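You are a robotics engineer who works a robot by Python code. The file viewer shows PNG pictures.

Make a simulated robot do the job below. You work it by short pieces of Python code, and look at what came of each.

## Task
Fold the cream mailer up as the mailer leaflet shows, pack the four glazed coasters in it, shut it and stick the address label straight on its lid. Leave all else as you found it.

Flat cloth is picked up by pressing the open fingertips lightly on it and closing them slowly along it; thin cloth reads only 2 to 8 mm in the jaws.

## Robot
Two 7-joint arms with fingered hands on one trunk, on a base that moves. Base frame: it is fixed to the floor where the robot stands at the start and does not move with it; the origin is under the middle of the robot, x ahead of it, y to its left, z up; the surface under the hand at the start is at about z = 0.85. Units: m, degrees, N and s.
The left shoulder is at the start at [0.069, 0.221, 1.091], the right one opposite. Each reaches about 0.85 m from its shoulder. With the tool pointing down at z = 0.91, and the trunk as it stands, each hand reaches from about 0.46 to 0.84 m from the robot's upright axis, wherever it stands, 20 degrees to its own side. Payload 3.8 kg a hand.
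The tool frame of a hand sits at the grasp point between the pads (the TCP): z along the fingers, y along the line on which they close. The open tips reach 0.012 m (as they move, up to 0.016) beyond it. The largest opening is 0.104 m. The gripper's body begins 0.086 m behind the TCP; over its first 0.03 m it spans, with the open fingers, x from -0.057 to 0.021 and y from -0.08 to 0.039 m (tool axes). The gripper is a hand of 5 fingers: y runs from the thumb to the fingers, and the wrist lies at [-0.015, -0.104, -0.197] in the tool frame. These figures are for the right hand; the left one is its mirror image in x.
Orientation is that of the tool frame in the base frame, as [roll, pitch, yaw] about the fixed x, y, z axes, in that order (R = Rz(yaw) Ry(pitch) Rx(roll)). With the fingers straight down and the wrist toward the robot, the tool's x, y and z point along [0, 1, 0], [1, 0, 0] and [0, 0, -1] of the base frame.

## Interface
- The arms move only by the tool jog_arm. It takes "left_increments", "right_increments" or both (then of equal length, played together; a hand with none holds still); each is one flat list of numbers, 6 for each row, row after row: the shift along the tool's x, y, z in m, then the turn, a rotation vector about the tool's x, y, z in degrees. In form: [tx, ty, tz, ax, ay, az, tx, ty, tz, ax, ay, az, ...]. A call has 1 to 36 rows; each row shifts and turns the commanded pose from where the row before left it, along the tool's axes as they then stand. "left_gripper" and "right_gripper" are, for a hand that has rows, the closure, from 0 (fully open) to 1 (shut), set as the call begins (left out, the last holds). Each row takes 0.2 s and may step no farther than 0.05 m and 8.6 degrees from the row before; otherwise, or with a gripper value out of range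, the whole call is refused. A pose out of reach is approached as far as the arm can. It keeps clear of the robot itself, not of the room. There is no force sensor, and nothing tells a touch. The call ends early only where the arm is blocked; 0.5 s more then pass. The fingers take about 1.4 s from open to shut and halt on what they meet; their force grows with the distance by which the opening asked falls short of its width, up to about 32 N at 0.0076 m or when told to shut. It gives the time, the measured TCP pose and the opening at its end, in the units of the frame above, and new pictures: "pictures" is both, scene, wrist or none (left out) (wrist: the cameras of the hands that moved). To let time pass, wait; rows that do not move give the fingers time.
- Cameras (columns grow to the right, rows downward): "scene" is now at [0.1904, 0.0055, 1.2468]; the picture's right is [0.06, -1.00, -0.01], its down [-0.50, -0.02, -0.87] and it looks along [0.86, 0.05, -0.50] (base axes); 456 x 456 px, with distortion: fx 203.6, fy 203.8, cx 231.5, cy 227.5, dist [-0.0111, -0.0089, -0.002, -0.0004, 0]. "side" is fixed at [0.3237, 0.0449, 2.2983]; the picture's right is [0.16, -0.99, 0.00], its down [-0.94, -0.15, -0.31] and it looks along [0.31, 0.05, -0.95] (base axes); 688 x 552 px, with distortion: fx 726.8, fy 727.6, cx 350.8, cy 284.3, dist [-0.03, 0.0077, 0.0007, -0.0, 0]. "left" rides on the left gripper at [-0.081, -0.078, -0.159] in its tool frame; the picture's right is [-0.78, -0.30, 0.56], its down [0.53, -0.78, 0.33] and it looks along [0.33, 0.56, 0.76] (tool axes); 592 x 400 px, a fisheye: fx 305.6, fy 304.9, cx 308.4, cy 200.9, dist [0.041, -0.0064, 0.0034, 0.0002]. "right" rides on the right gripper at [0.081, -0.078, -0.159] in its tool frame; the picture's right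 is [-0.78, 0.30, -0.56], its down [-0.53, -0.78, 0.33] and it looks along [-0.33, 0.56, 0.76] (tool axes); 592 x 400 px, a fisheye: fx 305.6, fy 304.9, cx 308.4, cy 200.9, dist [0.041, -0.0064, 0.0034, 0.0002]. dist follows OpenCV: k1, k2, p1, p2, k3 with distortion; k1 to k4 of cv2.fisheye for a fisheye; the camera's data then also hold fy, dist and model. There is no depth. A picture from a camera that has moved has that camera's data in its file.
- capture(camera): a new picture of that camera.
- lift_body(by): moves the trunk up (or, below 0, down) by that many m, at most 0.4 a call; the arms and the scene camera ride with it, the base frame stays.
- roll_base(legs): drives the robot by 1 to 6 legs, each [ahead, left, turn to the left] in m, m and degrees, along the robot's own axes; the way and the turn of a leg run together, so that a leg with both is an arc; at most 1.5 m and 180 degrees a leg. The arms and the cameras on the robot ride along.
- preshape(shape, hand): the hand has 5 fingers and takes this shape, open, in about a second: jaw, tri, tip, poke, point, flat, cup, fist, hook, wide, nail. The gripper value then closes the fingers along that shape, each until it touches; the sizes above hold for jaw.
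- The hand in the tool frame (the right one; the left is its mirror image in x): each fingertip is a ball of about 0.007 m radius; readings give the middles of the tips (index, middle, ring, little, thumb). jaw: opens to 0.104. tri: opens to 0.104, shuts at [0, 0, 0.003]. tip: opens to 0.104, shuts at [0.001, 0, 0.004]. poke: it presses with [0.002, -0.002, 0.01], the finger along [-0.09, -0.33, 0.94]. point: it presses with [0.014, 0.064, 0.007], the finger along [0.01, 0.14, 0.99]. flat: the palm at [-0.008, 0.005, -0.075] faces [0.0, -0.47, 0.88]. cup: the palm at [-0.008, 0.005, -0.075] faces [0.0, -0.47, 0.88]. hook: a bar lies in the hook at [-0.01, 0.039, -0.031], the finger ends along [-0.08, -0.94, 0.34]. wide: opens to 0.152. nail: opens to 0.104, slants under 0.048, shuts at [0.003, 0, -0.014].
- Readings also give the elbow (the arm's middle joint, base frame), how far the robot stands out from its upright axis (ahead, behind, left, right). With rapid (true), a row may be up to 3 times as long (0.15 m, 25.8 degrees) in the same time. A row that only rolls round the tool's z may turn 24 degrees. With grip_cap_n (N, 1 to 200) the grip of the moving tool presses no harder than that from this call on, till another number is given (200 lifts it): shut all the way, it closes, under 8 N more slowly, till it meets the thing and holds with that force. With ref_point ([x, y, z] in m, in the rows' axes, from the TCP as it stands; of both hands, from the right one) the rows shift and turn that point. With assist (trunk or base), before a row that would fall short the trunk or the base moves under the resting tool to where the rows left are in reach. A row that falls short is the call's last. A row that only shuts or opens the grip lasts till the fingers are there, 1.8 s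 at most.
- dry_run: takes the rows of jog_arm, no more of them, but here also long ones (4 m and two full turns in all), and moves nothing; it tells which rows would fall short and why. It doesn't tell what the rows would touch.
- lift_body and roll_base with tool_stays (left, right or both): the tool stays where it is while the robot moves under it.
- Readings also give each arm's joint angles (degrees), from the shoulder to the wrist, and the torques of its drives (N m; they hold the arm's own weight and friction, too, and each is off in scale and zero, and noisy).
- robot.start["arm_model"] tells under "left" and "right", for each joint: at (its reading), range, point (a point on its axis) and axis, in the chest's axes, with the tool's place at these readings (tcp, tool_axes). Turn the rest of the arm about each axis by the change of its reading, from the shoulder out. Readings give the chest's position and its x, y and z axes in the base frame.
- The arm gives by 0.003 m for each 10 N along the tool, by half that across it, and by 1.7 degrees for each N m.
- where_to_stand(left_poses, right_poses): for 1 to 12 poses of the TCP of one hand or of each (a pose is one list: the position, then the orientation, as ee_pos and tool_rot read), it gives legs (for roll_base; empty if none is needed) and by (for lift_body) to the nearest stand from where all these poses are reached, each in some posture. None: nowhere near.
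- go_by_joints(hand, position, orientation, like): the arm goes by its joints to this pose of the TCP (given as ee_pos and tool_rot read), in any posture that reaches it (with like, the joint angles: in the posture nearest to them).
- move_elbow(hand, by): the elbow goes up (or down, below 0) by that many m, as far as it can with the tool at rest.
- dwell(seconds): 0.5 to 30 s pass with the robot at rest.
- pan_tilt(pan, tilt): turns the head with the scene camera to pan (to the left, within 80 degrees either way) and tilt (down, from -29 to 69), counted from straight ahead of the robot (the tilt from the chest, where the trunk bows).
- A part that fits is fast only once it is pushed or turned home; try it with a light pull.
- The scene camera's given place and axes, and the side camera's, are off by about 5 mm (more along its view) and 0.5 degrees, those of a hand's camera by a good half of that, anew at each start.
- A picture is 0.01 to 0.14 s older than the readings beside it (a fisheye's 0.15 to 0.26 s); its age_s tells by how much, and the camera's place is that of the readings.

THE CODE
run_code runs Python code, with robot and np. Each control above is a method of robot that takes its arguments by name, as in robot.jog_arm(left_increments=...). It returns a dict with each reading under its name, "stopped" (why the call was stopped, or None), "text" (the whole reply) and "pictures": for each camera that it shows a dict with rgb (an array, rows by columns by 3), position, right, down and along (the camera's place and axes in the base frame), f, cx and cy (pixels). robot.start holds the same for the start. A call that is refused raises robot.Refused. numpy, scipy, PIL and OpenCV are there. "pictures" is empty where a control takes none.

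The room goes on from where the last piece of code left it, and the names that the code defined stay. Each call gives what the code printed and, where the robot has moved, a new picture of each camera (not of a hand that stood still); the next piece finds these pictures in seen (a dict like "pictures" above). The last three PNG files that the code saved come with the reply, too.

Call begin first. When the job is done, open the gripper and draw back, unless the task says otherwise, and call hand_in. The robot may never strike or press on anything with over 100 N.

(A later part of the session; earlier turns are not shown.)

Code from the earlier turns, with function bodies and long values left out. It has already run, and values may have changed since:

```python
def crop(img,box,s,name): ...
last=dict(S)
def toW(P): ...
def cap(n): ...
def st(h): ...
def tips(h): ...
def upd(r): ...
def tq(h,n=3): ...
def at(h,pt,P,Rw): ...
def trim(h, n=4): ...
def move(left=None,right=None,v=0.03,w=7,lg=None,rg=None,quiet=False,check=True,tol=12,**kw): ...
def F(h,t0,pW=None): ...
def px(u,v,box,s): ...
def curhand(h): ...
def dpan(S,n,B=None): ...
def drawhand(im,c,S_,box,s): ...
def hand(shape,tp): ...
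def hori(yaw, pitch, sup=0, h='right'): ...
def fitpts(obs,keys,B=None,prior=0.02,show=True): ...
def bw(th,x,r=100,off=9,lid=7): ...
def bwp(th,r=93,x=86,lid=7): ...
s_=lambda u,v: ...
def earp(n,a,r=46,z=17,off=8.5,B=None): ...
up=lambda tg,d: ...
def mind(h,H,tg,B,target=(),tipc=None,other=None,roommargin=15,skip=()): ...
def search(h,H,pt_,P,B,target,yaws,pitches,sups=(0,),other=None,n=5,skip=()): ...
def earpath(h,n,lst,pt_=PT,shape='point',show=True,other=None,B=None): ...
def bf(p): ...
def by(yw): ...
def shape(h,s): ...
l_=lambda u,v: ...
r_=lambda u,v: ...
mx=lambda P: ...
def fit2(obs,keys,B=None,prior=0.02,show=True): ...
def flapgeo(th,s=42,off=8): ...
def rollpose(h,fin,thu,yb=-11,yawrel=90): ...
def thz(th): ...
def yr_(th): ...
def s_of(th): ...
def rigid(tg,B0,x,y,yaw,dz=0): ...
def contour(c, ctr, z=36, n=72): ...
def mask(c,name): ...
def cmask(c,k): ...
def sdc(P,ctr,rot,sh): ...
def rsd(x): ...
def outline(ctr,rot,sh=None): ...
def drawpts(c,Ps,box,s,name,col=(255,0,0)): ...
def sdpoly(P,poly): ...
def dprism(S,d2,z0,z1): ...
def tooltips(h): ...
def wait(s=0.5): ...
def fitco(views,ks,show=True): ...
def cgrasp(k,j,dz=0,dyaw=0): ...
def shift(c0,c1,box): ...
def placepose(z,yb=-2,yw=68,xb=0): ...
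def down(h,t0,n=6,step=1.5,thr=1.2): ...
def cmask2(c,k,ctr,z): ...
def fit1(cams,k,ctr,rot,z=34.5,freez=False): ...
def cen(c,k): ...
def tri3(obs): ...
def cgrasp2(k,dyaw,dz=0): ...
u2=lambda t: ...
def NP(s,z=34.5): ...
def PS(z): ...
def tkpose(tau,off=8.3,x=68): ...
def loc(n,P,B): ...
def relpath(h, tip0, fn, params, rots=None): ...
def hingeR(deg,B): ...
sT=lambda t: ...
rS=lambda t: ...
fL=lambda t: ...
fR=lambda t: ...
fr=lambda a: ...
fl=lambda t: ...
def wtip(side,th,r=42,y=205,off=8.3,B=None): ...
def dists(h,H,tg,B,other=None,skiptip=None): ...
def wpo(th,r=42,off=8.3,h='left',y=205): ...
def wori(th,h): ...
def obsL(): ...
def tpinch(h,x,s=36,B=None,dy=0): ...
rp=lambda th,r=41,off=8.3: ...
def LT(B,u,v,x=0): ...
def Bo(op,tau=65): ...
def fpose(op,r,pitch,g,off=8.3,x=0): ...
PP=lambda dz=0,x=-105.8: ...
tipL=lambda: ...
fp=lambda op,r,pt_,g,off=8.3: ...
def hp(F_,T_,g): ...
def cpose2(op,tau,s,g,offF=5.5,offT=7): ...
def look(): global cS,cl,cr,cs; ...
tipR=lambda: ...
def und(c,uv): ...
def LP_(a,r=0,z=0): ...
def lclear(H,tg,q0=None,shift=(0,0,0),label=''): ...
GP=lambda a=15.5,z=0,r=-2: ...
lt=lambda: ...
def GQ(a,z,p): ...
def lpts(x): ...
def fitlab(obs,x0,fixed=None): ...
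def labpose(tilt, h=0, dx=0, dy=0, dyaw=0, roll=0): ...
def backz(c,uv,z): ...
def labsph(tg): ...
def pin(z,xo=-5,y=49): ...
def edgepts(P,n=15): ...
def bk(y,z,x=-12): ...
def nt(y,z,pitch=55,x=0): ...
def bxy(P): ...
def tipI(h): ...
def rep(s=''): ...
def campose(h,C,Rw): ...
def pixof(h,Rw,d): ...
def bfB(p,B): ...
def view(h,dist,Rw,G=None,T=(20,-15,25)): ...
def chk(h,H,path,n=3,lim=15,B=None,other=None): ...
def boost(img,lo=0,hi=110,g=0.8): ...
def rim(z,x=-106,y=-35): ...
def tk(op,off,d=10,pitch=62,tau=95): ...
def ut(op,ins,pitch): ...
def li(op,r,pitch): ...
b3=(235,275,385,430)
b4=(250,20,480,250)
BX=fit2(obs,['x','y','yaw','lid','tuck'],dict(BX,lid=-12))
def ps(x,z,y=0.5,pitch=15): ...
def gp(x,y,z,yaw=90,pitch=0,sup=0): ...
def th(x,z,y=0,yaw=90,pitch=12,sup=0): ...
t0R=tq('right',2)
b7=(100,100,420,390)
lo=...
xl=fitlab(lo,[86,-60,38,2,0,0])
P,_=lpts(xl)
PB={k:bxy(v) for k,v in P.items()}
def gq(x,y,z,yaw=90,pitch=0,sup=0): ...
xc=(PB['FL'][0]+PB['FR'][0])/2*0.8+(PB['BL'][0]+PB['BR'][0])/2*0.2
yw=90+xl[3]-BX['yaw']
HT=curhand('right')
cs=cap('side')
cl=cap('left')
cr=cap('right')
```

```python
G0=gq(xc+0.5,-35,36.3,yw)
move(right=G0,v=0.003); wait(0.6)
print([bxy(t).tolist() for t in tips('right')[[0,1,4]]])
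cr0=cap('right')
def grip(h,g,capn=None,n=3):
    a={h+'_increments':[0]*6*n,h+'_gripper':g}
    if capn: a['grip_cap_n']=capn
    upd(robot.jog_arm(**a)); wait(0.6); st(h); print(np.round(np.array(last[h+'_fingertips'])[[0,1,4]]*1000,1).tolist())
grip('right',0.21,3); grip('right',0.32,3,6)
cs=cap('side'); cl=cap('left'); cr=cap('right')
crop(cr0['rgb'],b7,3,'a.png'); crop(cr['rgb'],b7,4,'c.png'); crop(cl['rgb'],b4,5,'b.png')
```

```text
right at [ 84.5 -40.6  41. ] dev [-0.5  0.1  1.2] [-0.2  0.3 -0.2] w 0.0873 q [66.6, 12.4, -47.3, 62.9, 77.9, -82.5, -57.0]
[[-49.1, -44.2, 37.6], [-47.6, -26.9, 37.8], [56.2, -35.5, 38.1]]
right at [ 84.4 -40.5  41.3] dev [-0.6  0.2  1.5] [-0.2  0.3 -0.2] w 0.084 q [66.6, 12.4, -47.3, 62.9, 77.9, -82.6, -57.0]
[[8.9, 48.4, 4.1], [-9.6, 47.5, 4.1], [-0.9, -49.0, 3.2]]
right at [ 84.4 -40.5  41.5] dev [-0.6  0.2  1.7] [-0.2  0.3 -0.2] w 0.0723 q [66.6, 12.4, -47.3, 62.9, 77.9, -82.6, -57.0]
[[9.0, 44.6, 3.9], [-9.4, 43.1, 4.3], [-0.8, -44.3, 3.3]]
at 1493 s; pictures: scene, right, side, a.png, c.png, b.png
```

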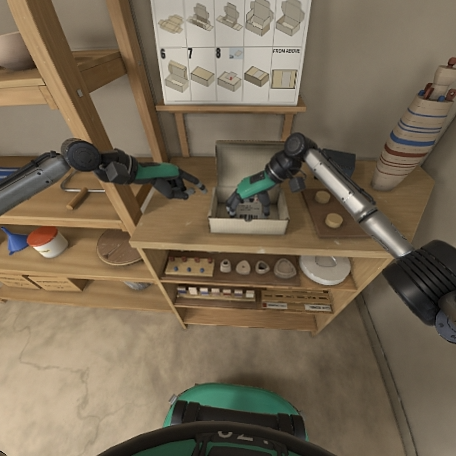

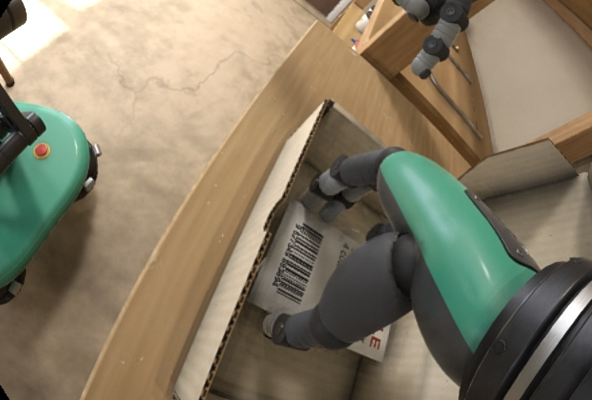

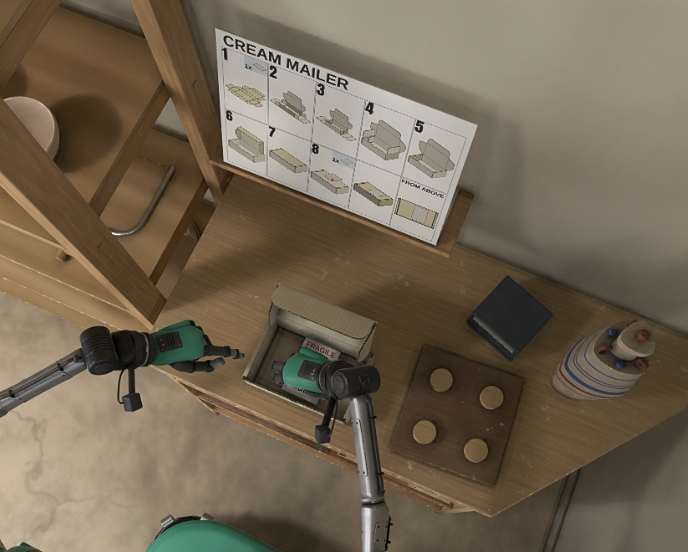

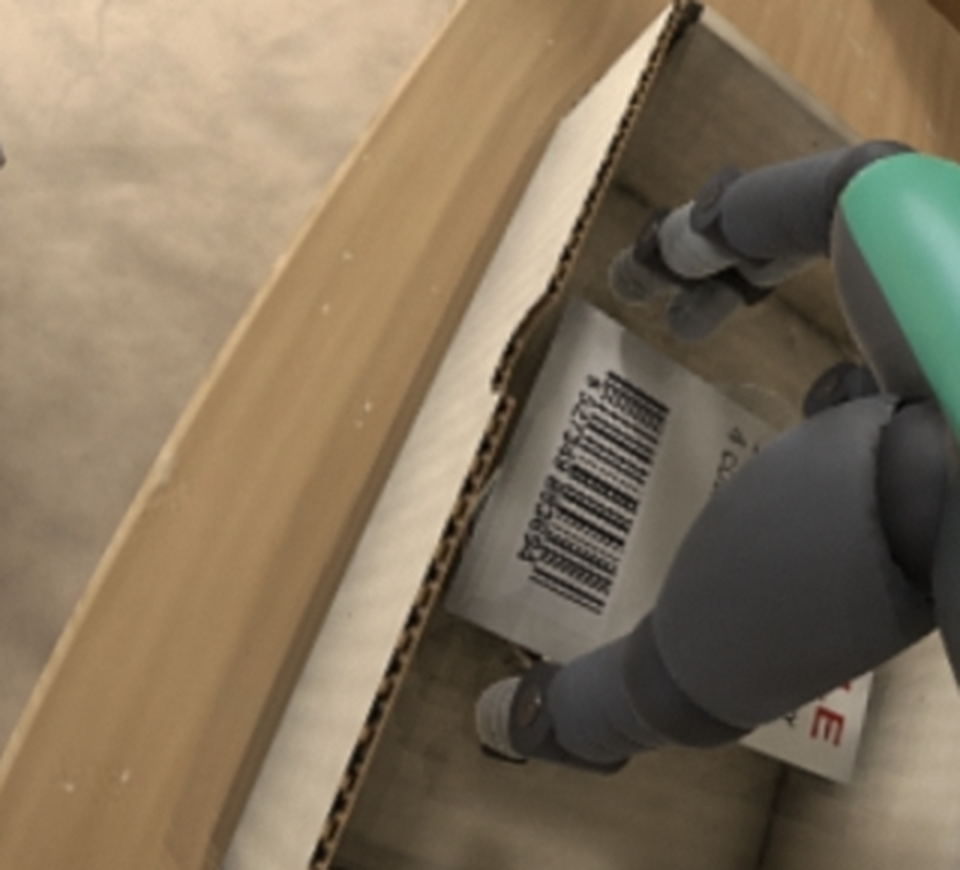

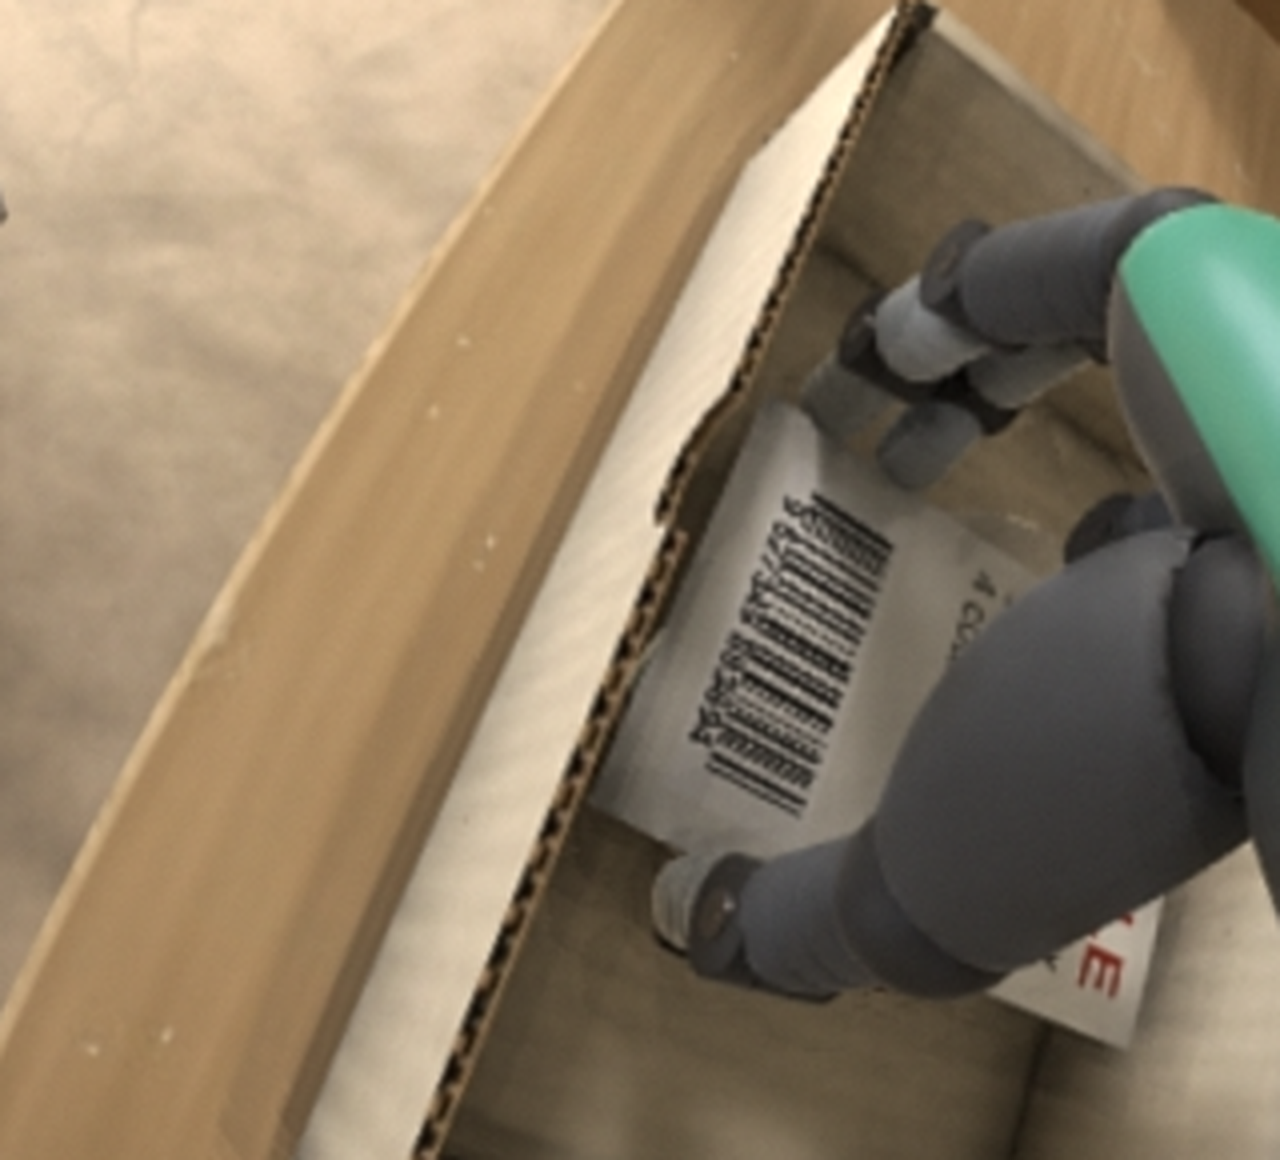

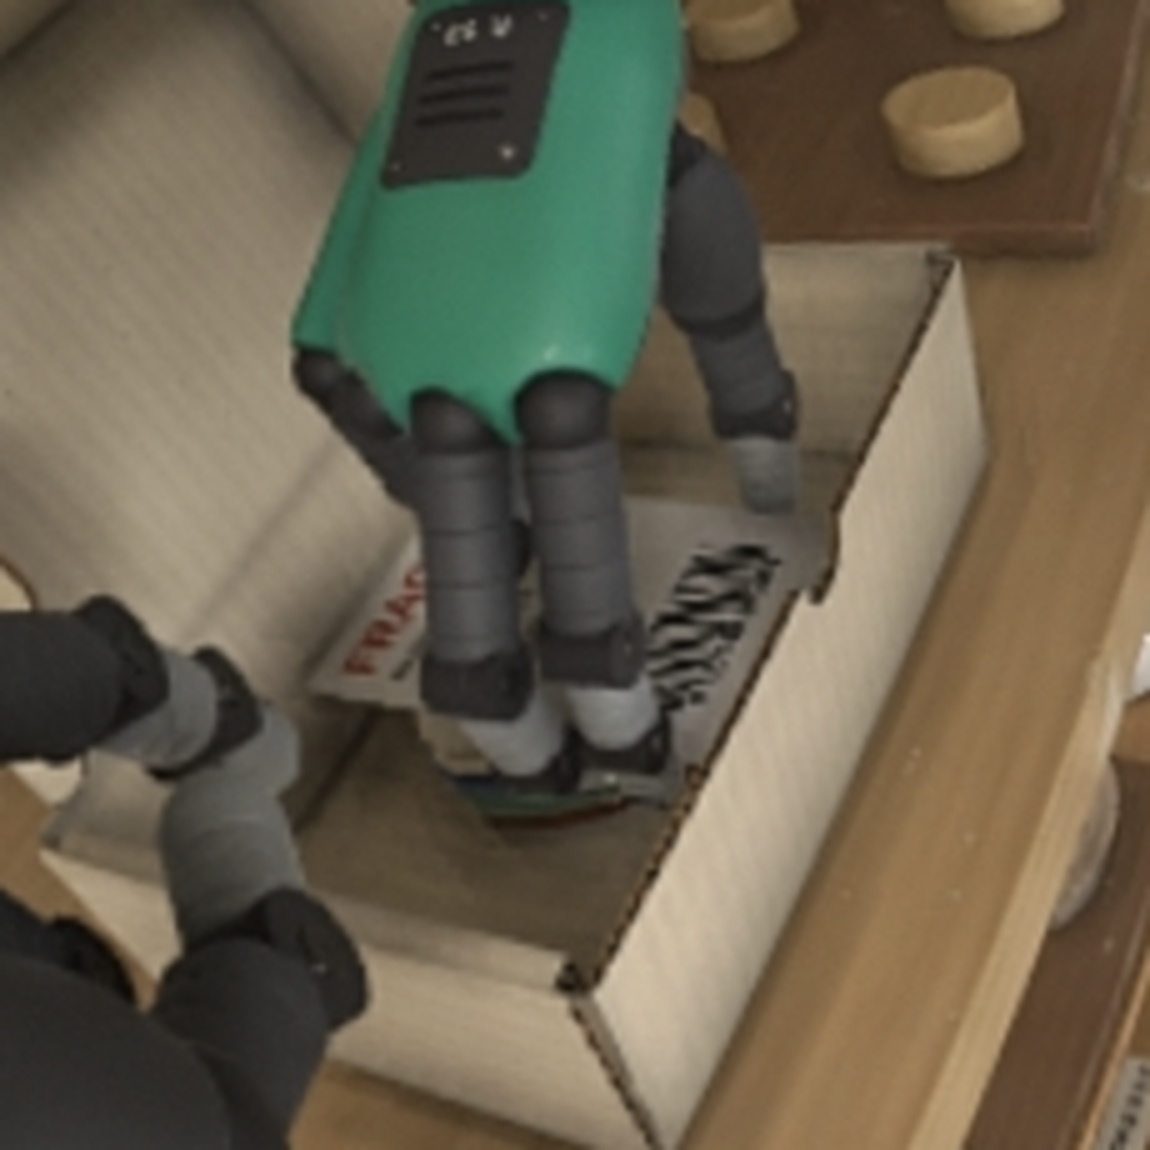

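```python
def circ(c,Pw,r,n=24):
    d=np.array(Pw)-toW(c['position']); d/=np.linalg.norm(d); u=np.cross(d,[0,0,1.]); u/=np.linalg.norm(u); v=np.cross(d,u)
    return [Pw+r*(u*np.cos(a)+v*np.sin(a)) for a in np.linspace(0,6.28,n)]
T=tips('right'); P,_=lpts(xl)
drawpts(cl,edgepts(P,40)+sum([circ(cl,T[i],7) for i in (0,1,4)],[]),(365,85,435,145),14,'b.png')
drawpts(cr,edgepts(P,40)+sum([circ(cr,T[i],7) for i in (0,1,4)],[]),(230,170,370,350),6,'c.png')
crop(cl['rgb'],(365,85,435,145),14,'a.png')
```

```text
at 1493 s; pictures: b.png, c.png, a.png
```

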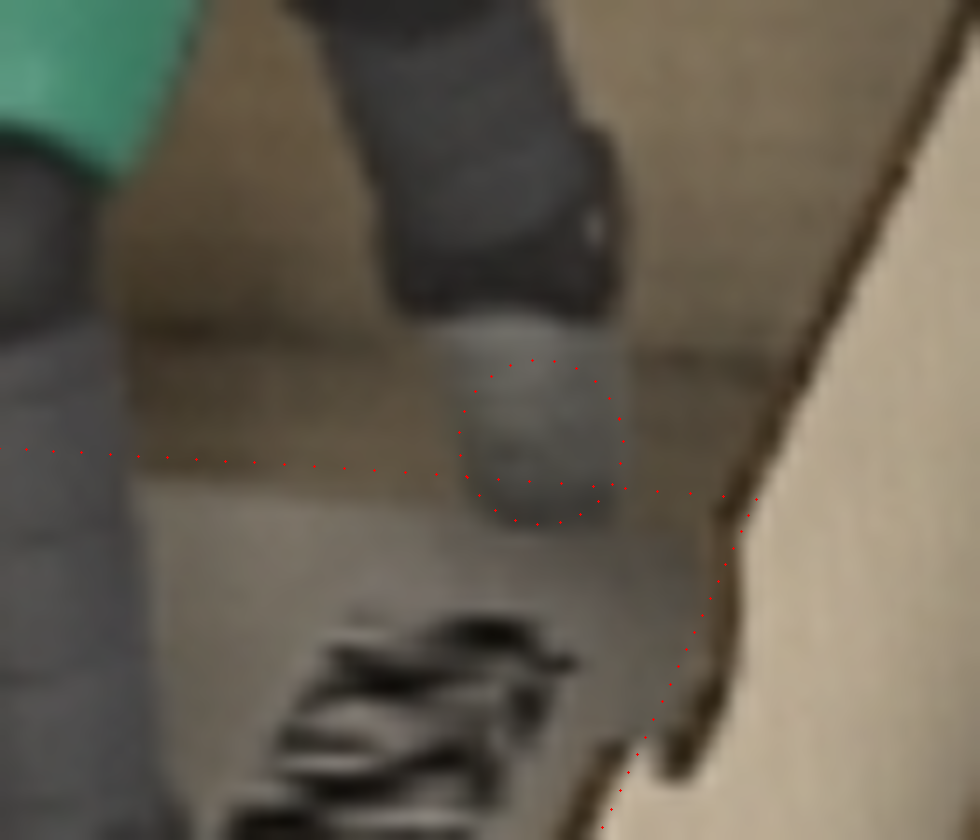

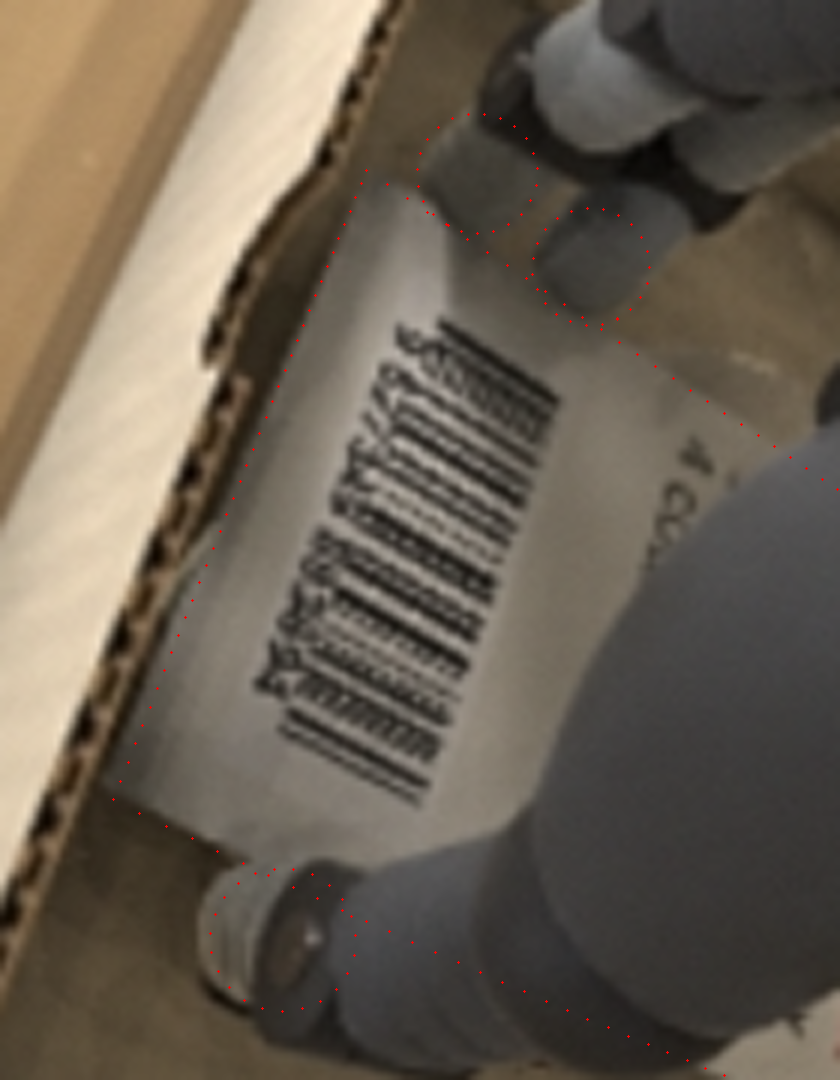

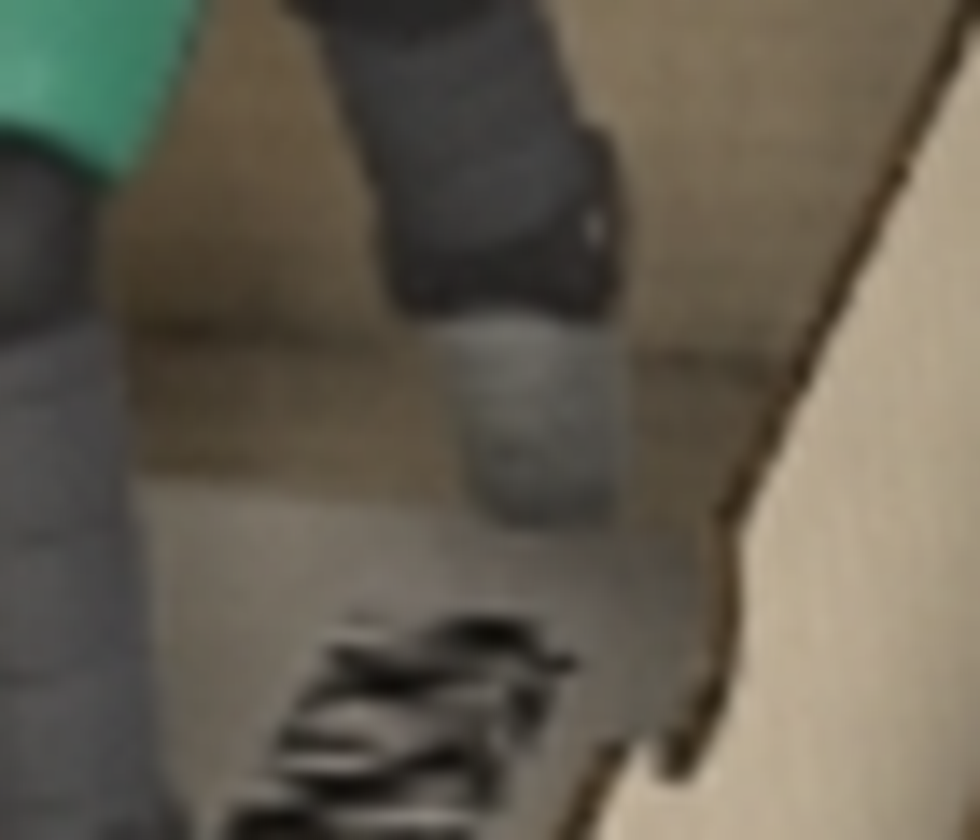

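```python
grip('right',0.2,3)
G0=gq(xc+0.5,-36,33.3,yw)
move(right=G0,v=0.002); wait(0.5)
grip('right',0.32,3,6)
print([bxy(t).tolist() for t in tips('right')[[0,1,4]]])
cl=cap('left'); cr=cap('right')
crop(cl['rgb'],(365,85,435,145),14,'a.png'); crop(cr['rgb'],(230,170,370,350),6,'c.png')
```

```text
right at [ 84.4 -40.5  41.3] dev [-0.6  0.2  1.5] [-0.2  0.3 -0.2] w 0.0824 q [66.6, 12.4, -47.3, 62.9, 77.9, -82.6, -57.0]
[[9.8, 48.6, 4.0], [-9.6, 49.3, 4.0], [0.7, -49.2, 3.9]]
right at [ 84.6 -41.3  36. ] dev [-0.4  0.4 -0.8] [-0.2  0.3 -0.2] w 0.0824 q [66.2, 12.5, -47.3, 62.8, 77.8, -82.3, -57.3]
right at [ 84.5 -41.2  35.8] dev [-0.6  0.4 -1. ] [-0.2  0.3 -0.2] w 0.0717 q [66.2, 12.5, -47.3, 62.8, 77.8, -82.3, -57.2]
[[8.3, 44.3, 4.6], [-9.1, 44.7, 3.1], [-0.6, -43.1, 3.1]]
[[-41.2, -43.5, 31.5], [-41.5, -26.1, 32.9], [46.3, -35.3, 32.5]]
at 1499 s; pictures: scene, right, side, a.png, c.png
```

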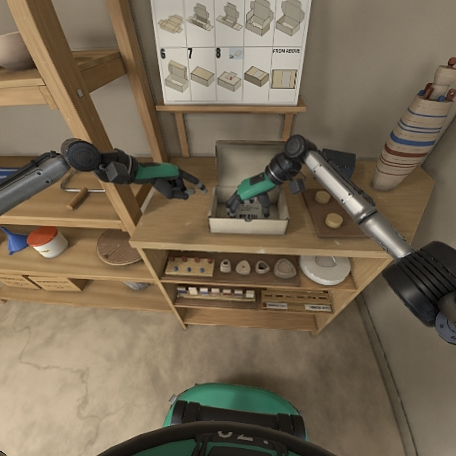

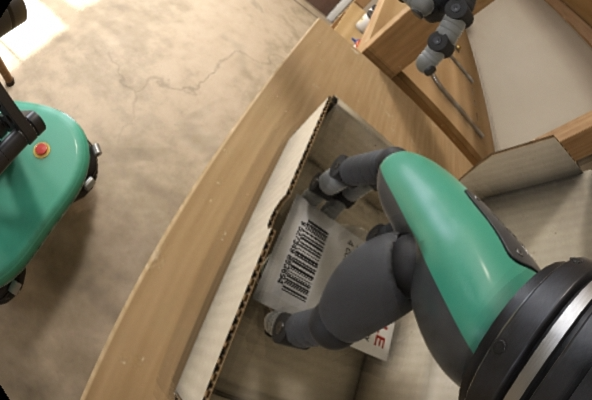

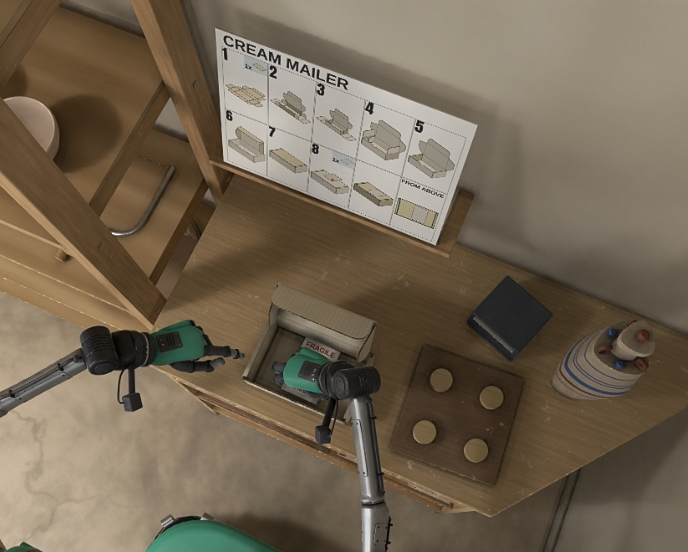

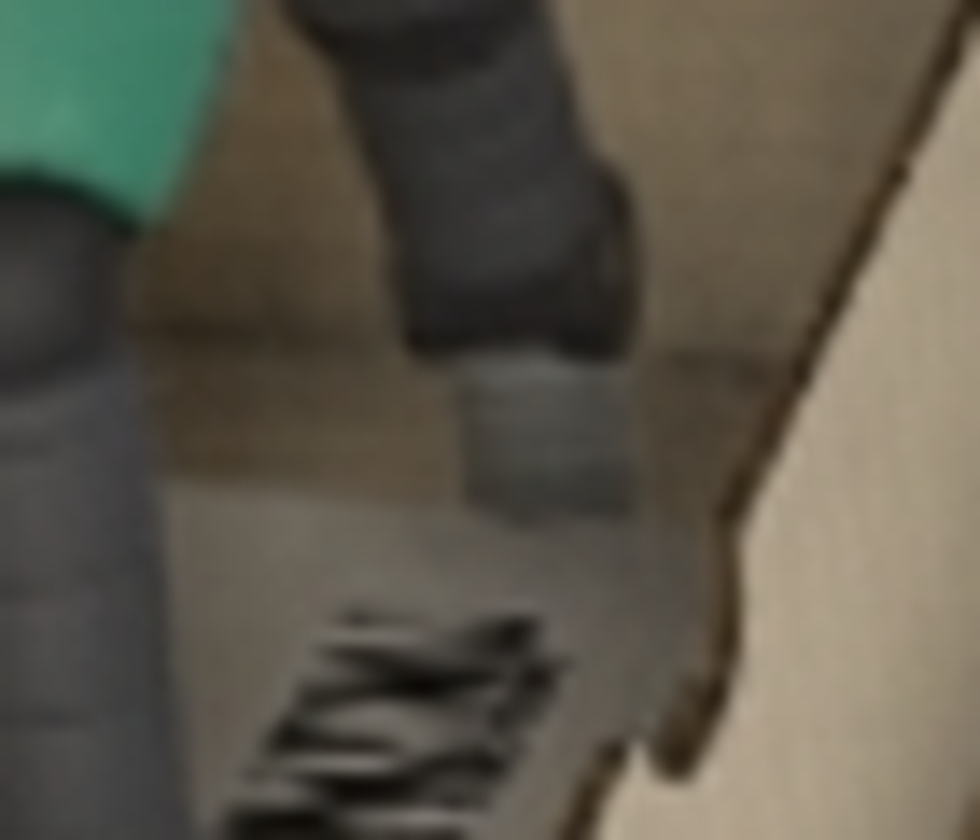

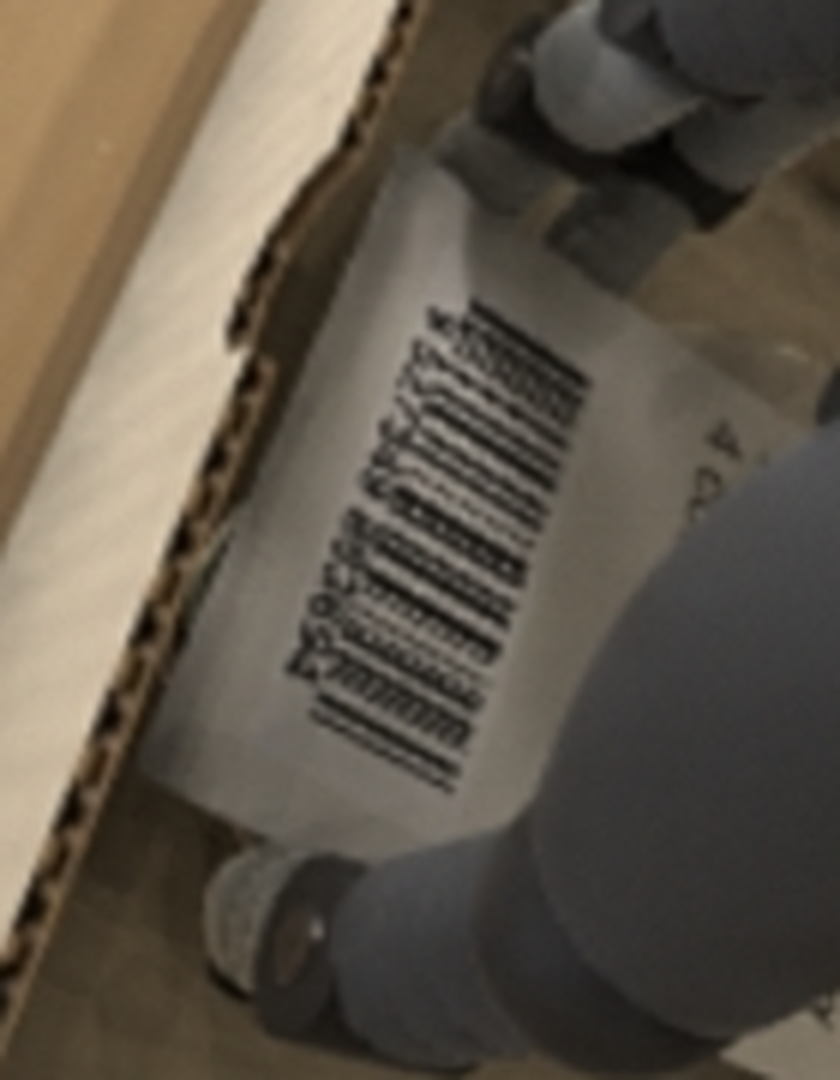

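```python
move(right=up(G0,(0,0,8)),v=0.003); wait(1.0)
cl=cap('left'); cr=cap('right')
crop(cl['rgb'],b4,5,'b.png'); crop(cr['rgb'],b7,4,'c.png')
```

```text
right at [ 84.9 -42.7  44. ] dev [-0.1 -1.1 -0.8] [-0.2  0.3 -0.2] w 0.0716 q [66.7, 12.7, -47.1, 63.6, 77.9, -83.1, -56.4]
at 1501 s; pictures: scene, right, side, b.png, c.png
```

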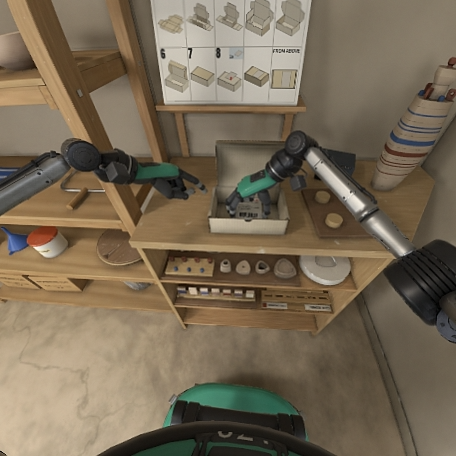

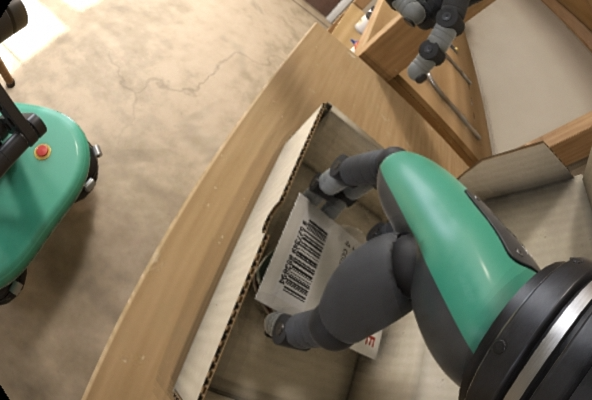

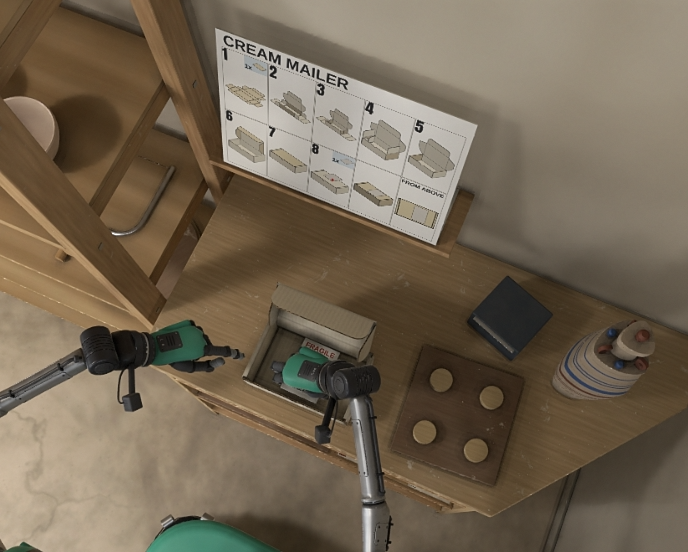

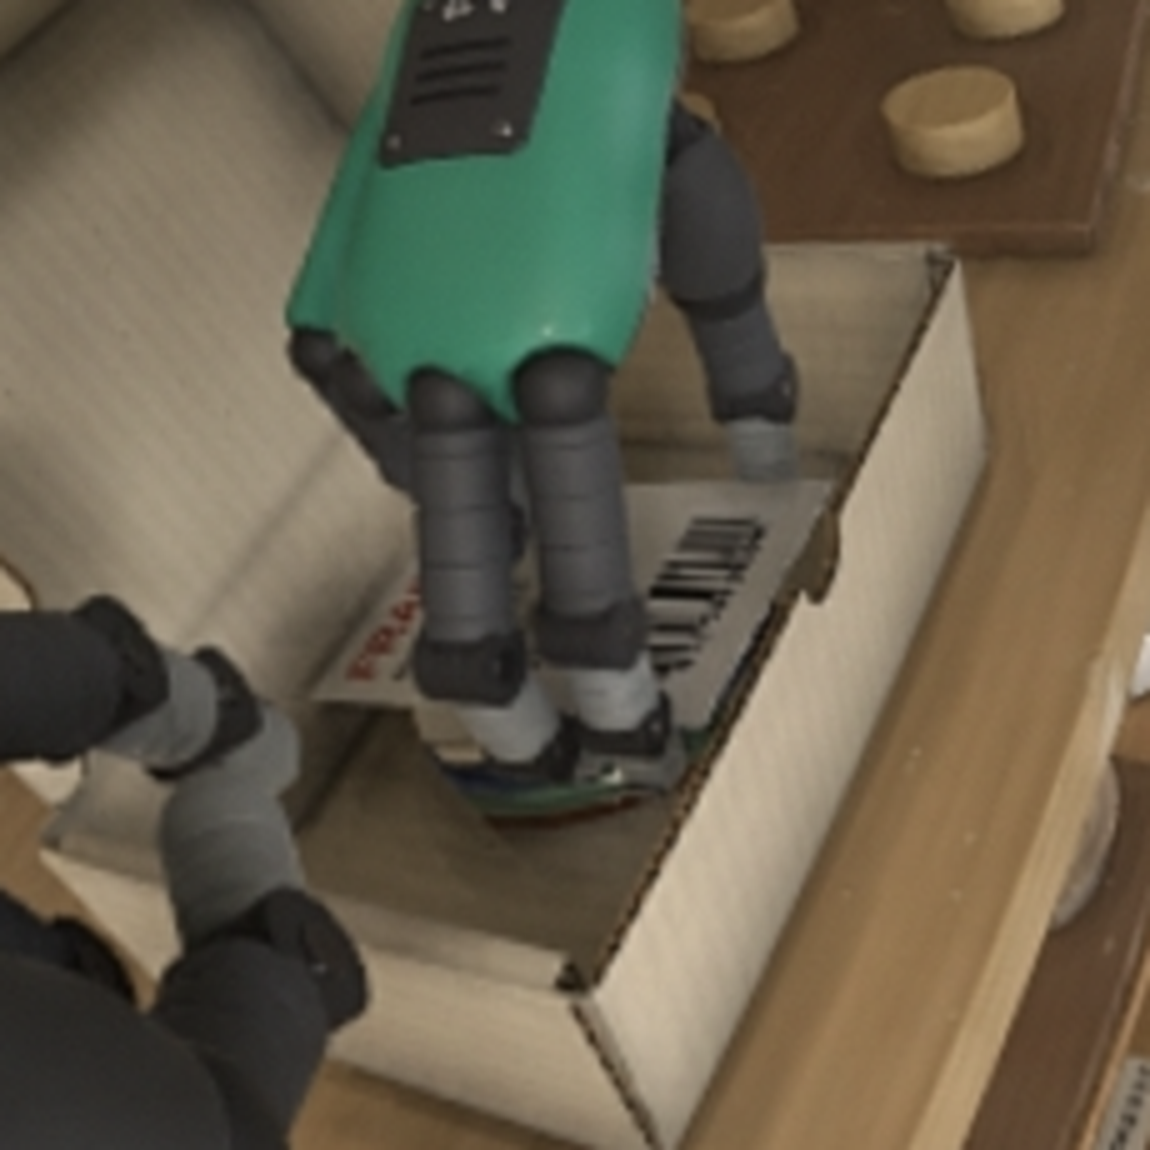

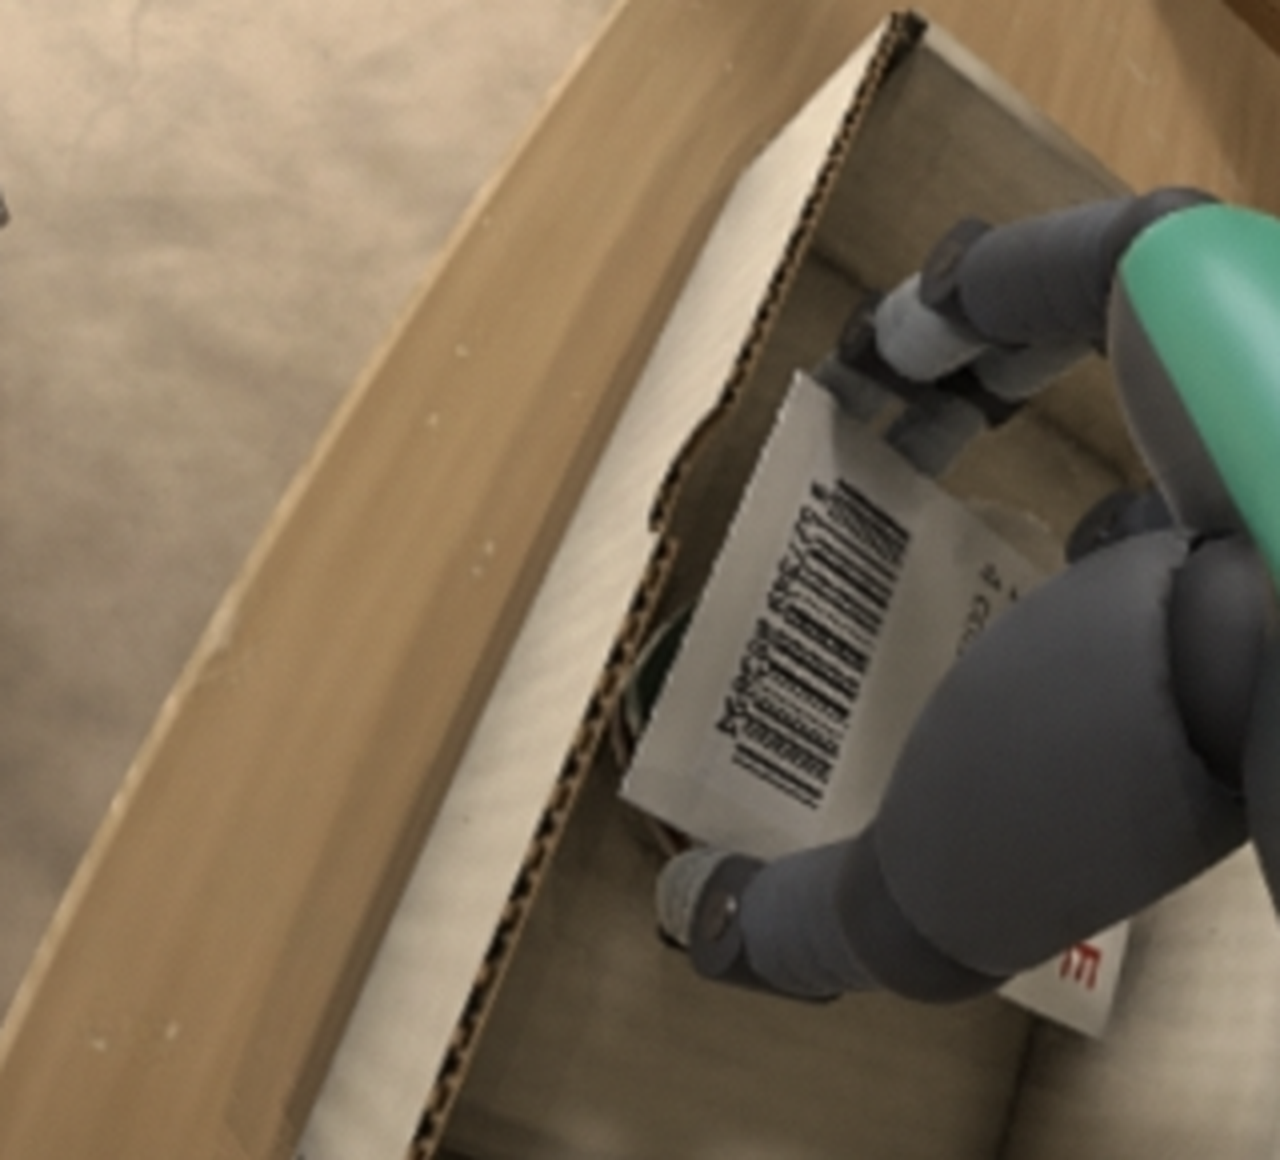

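```python
move(right=up(G0,(0,0,14)),v=0.003); wait(0.5)
cl1=cap('left'); cr1=cap('right'); wait(3); cl=cap('left'); cr=cap('right')
crop(np.hstack([cl1['rgb'][70:200,290:440],cl['rgb'][70:200,290:440]]),(0,0,300,130),5,'b.png'); crop(np.hstack([cr1['rgb'][170:380,230:420],cr['rgb'][170:380,230:420]]),(0,0,380,210),4,'c.png')
```

```text
right at [ 83.4 -42.1  49.7] dev [-1.6 -0.5 -1.1] [-0.2  0.3 -0.2] w 0.0711 q [67.2, 12.6, -46.9, 63.6, 78.0, -83.5, -56.1]
at 1505 s; pictures: scene, right, side, b.png, c.png
```

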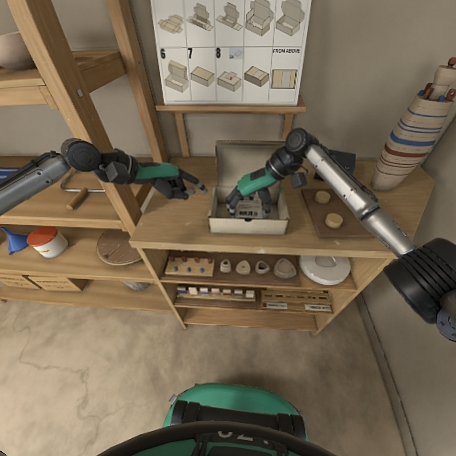

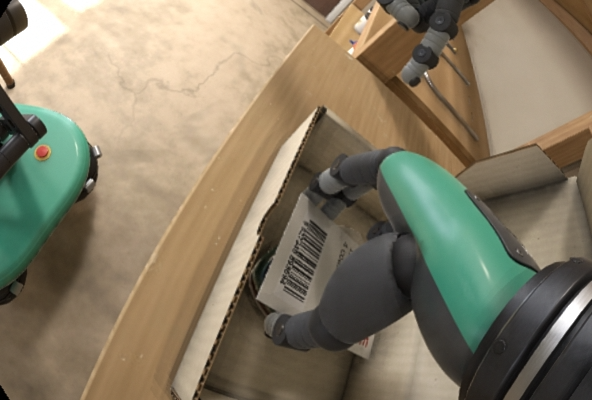

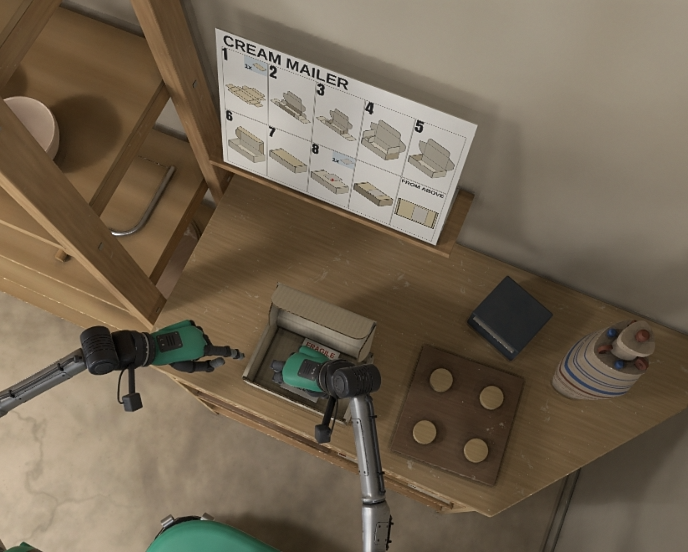

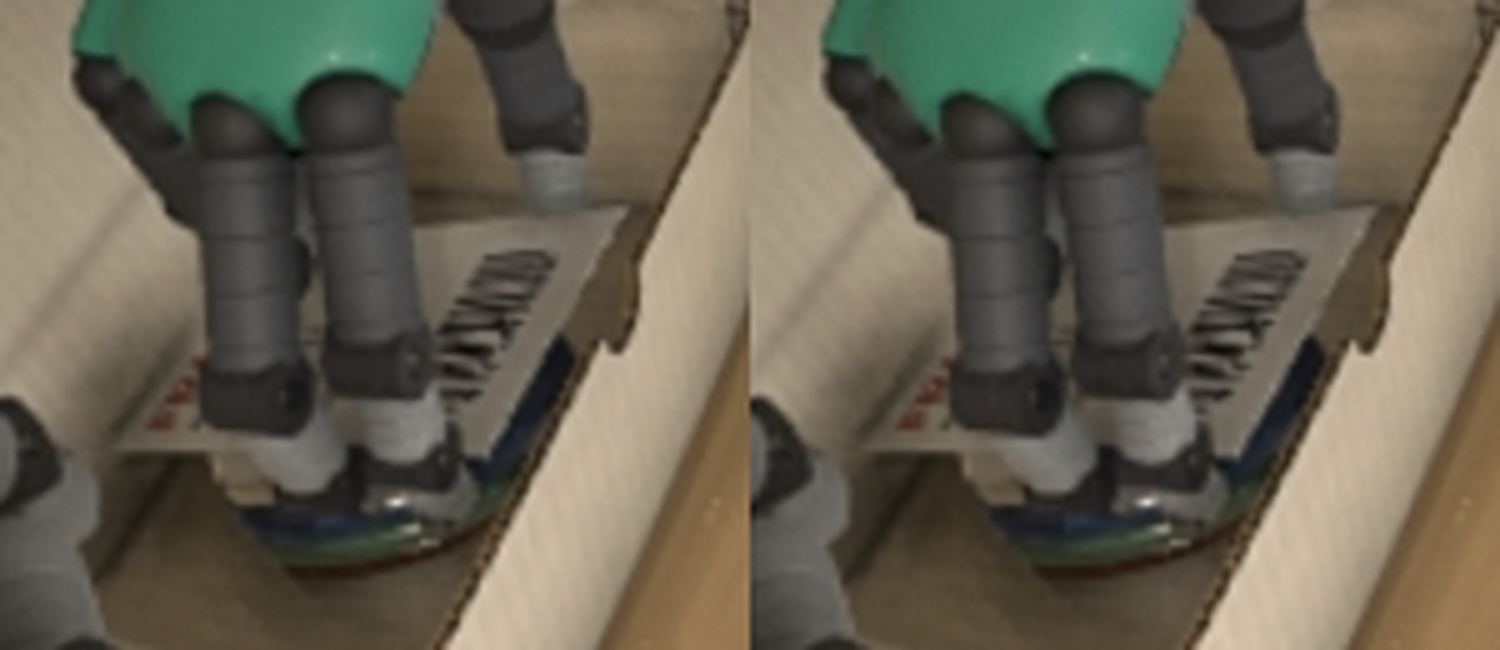

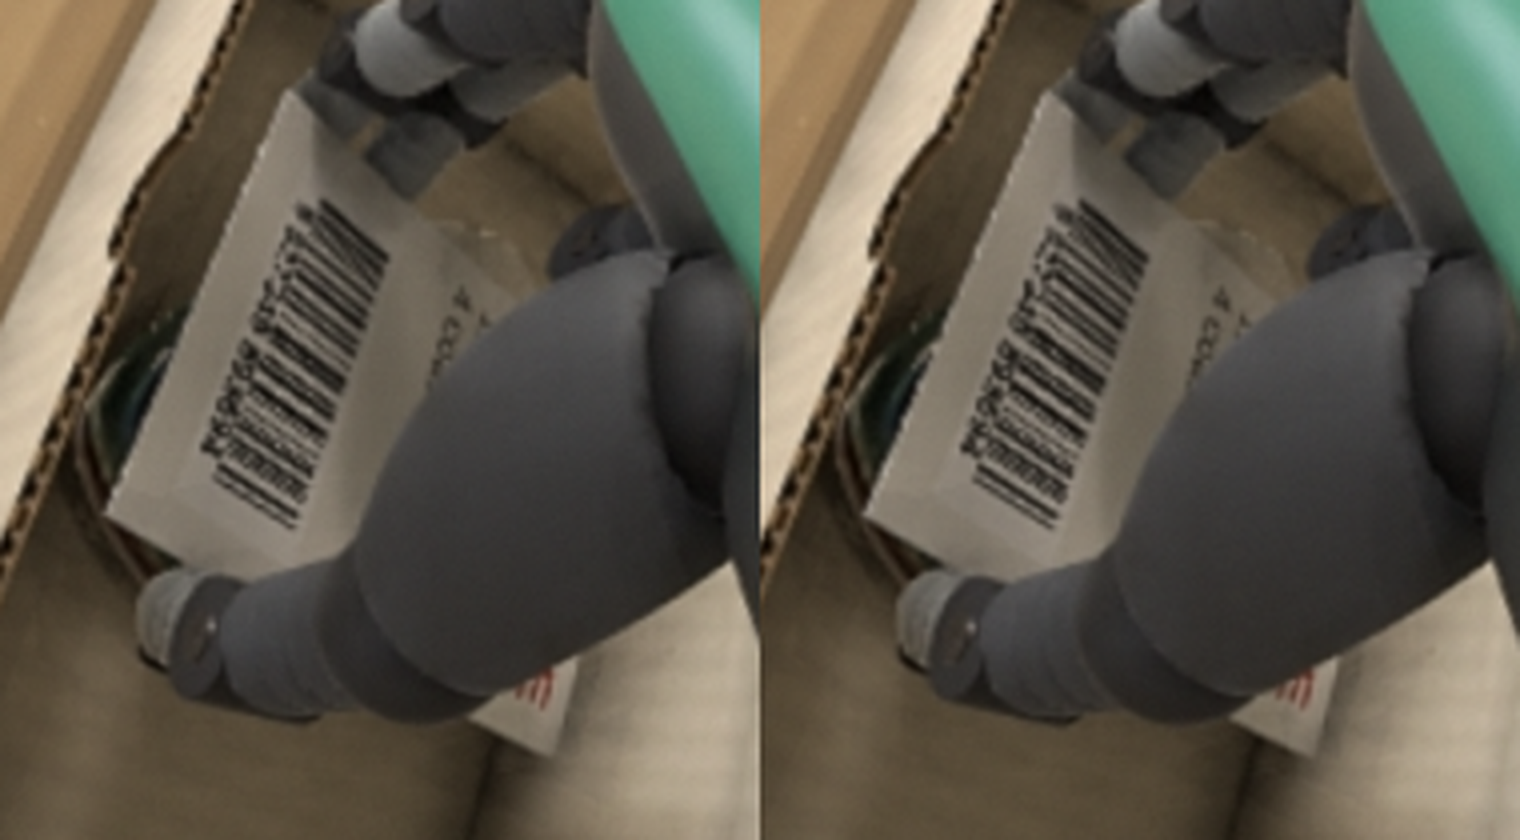

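```python
move(right=G0,v=0.002); wait(0.5)
grip('right',0.45,4,6)
cr1=cap('right'); cl1=cap('left')
move(right=up(G0,(0,0,8)),v=0.003); wait(1.0)
cl=cap('left'); cr=cap('right')
crop(np.hstack([cl1['rgb'][70:200,290:440],cl['rgb'][70:200,290:440]]),(0,0,300,130),5,'b.png'); crop(np.hstack([cr1['rgb'][170:380,230:420],cr['rgb'][170:380,230:420]]),(0,0,380,210),4,'c.png')
```

```text
right at [ 84.8 -40.5  37. ] dev [-0.2  1.2  0.2] [-0.2  0.3 -0.2] w 0.0711 q [66.2, 12.4, -47.1, 62.9, 77.6, -82.5, -57.1]
right at [ 84.7 -40.5  37.2] dev [-0.3  1.1  0.4] [-0.2  0.3 -0.2] w 0.0697 q [66.2, 12.4, -47.1, 62.9, 77.6, -82.5, -57.1]
[[9.2, 43.2, 4.1], [-8.6, 41.9, 3.8], [-0.6, -42.2, 3.7]]
right at [ 85.2 -41.5  46.6] dev [0.2 0.1 1.8] [-0.1  0.3 -0.2] w 0.069 q [66.8, 12.6, -46.8, 63.5, 77.8, -83.2, -56.5]
at 1511 s; pictures: scene, right, side, b.png, c.png
```

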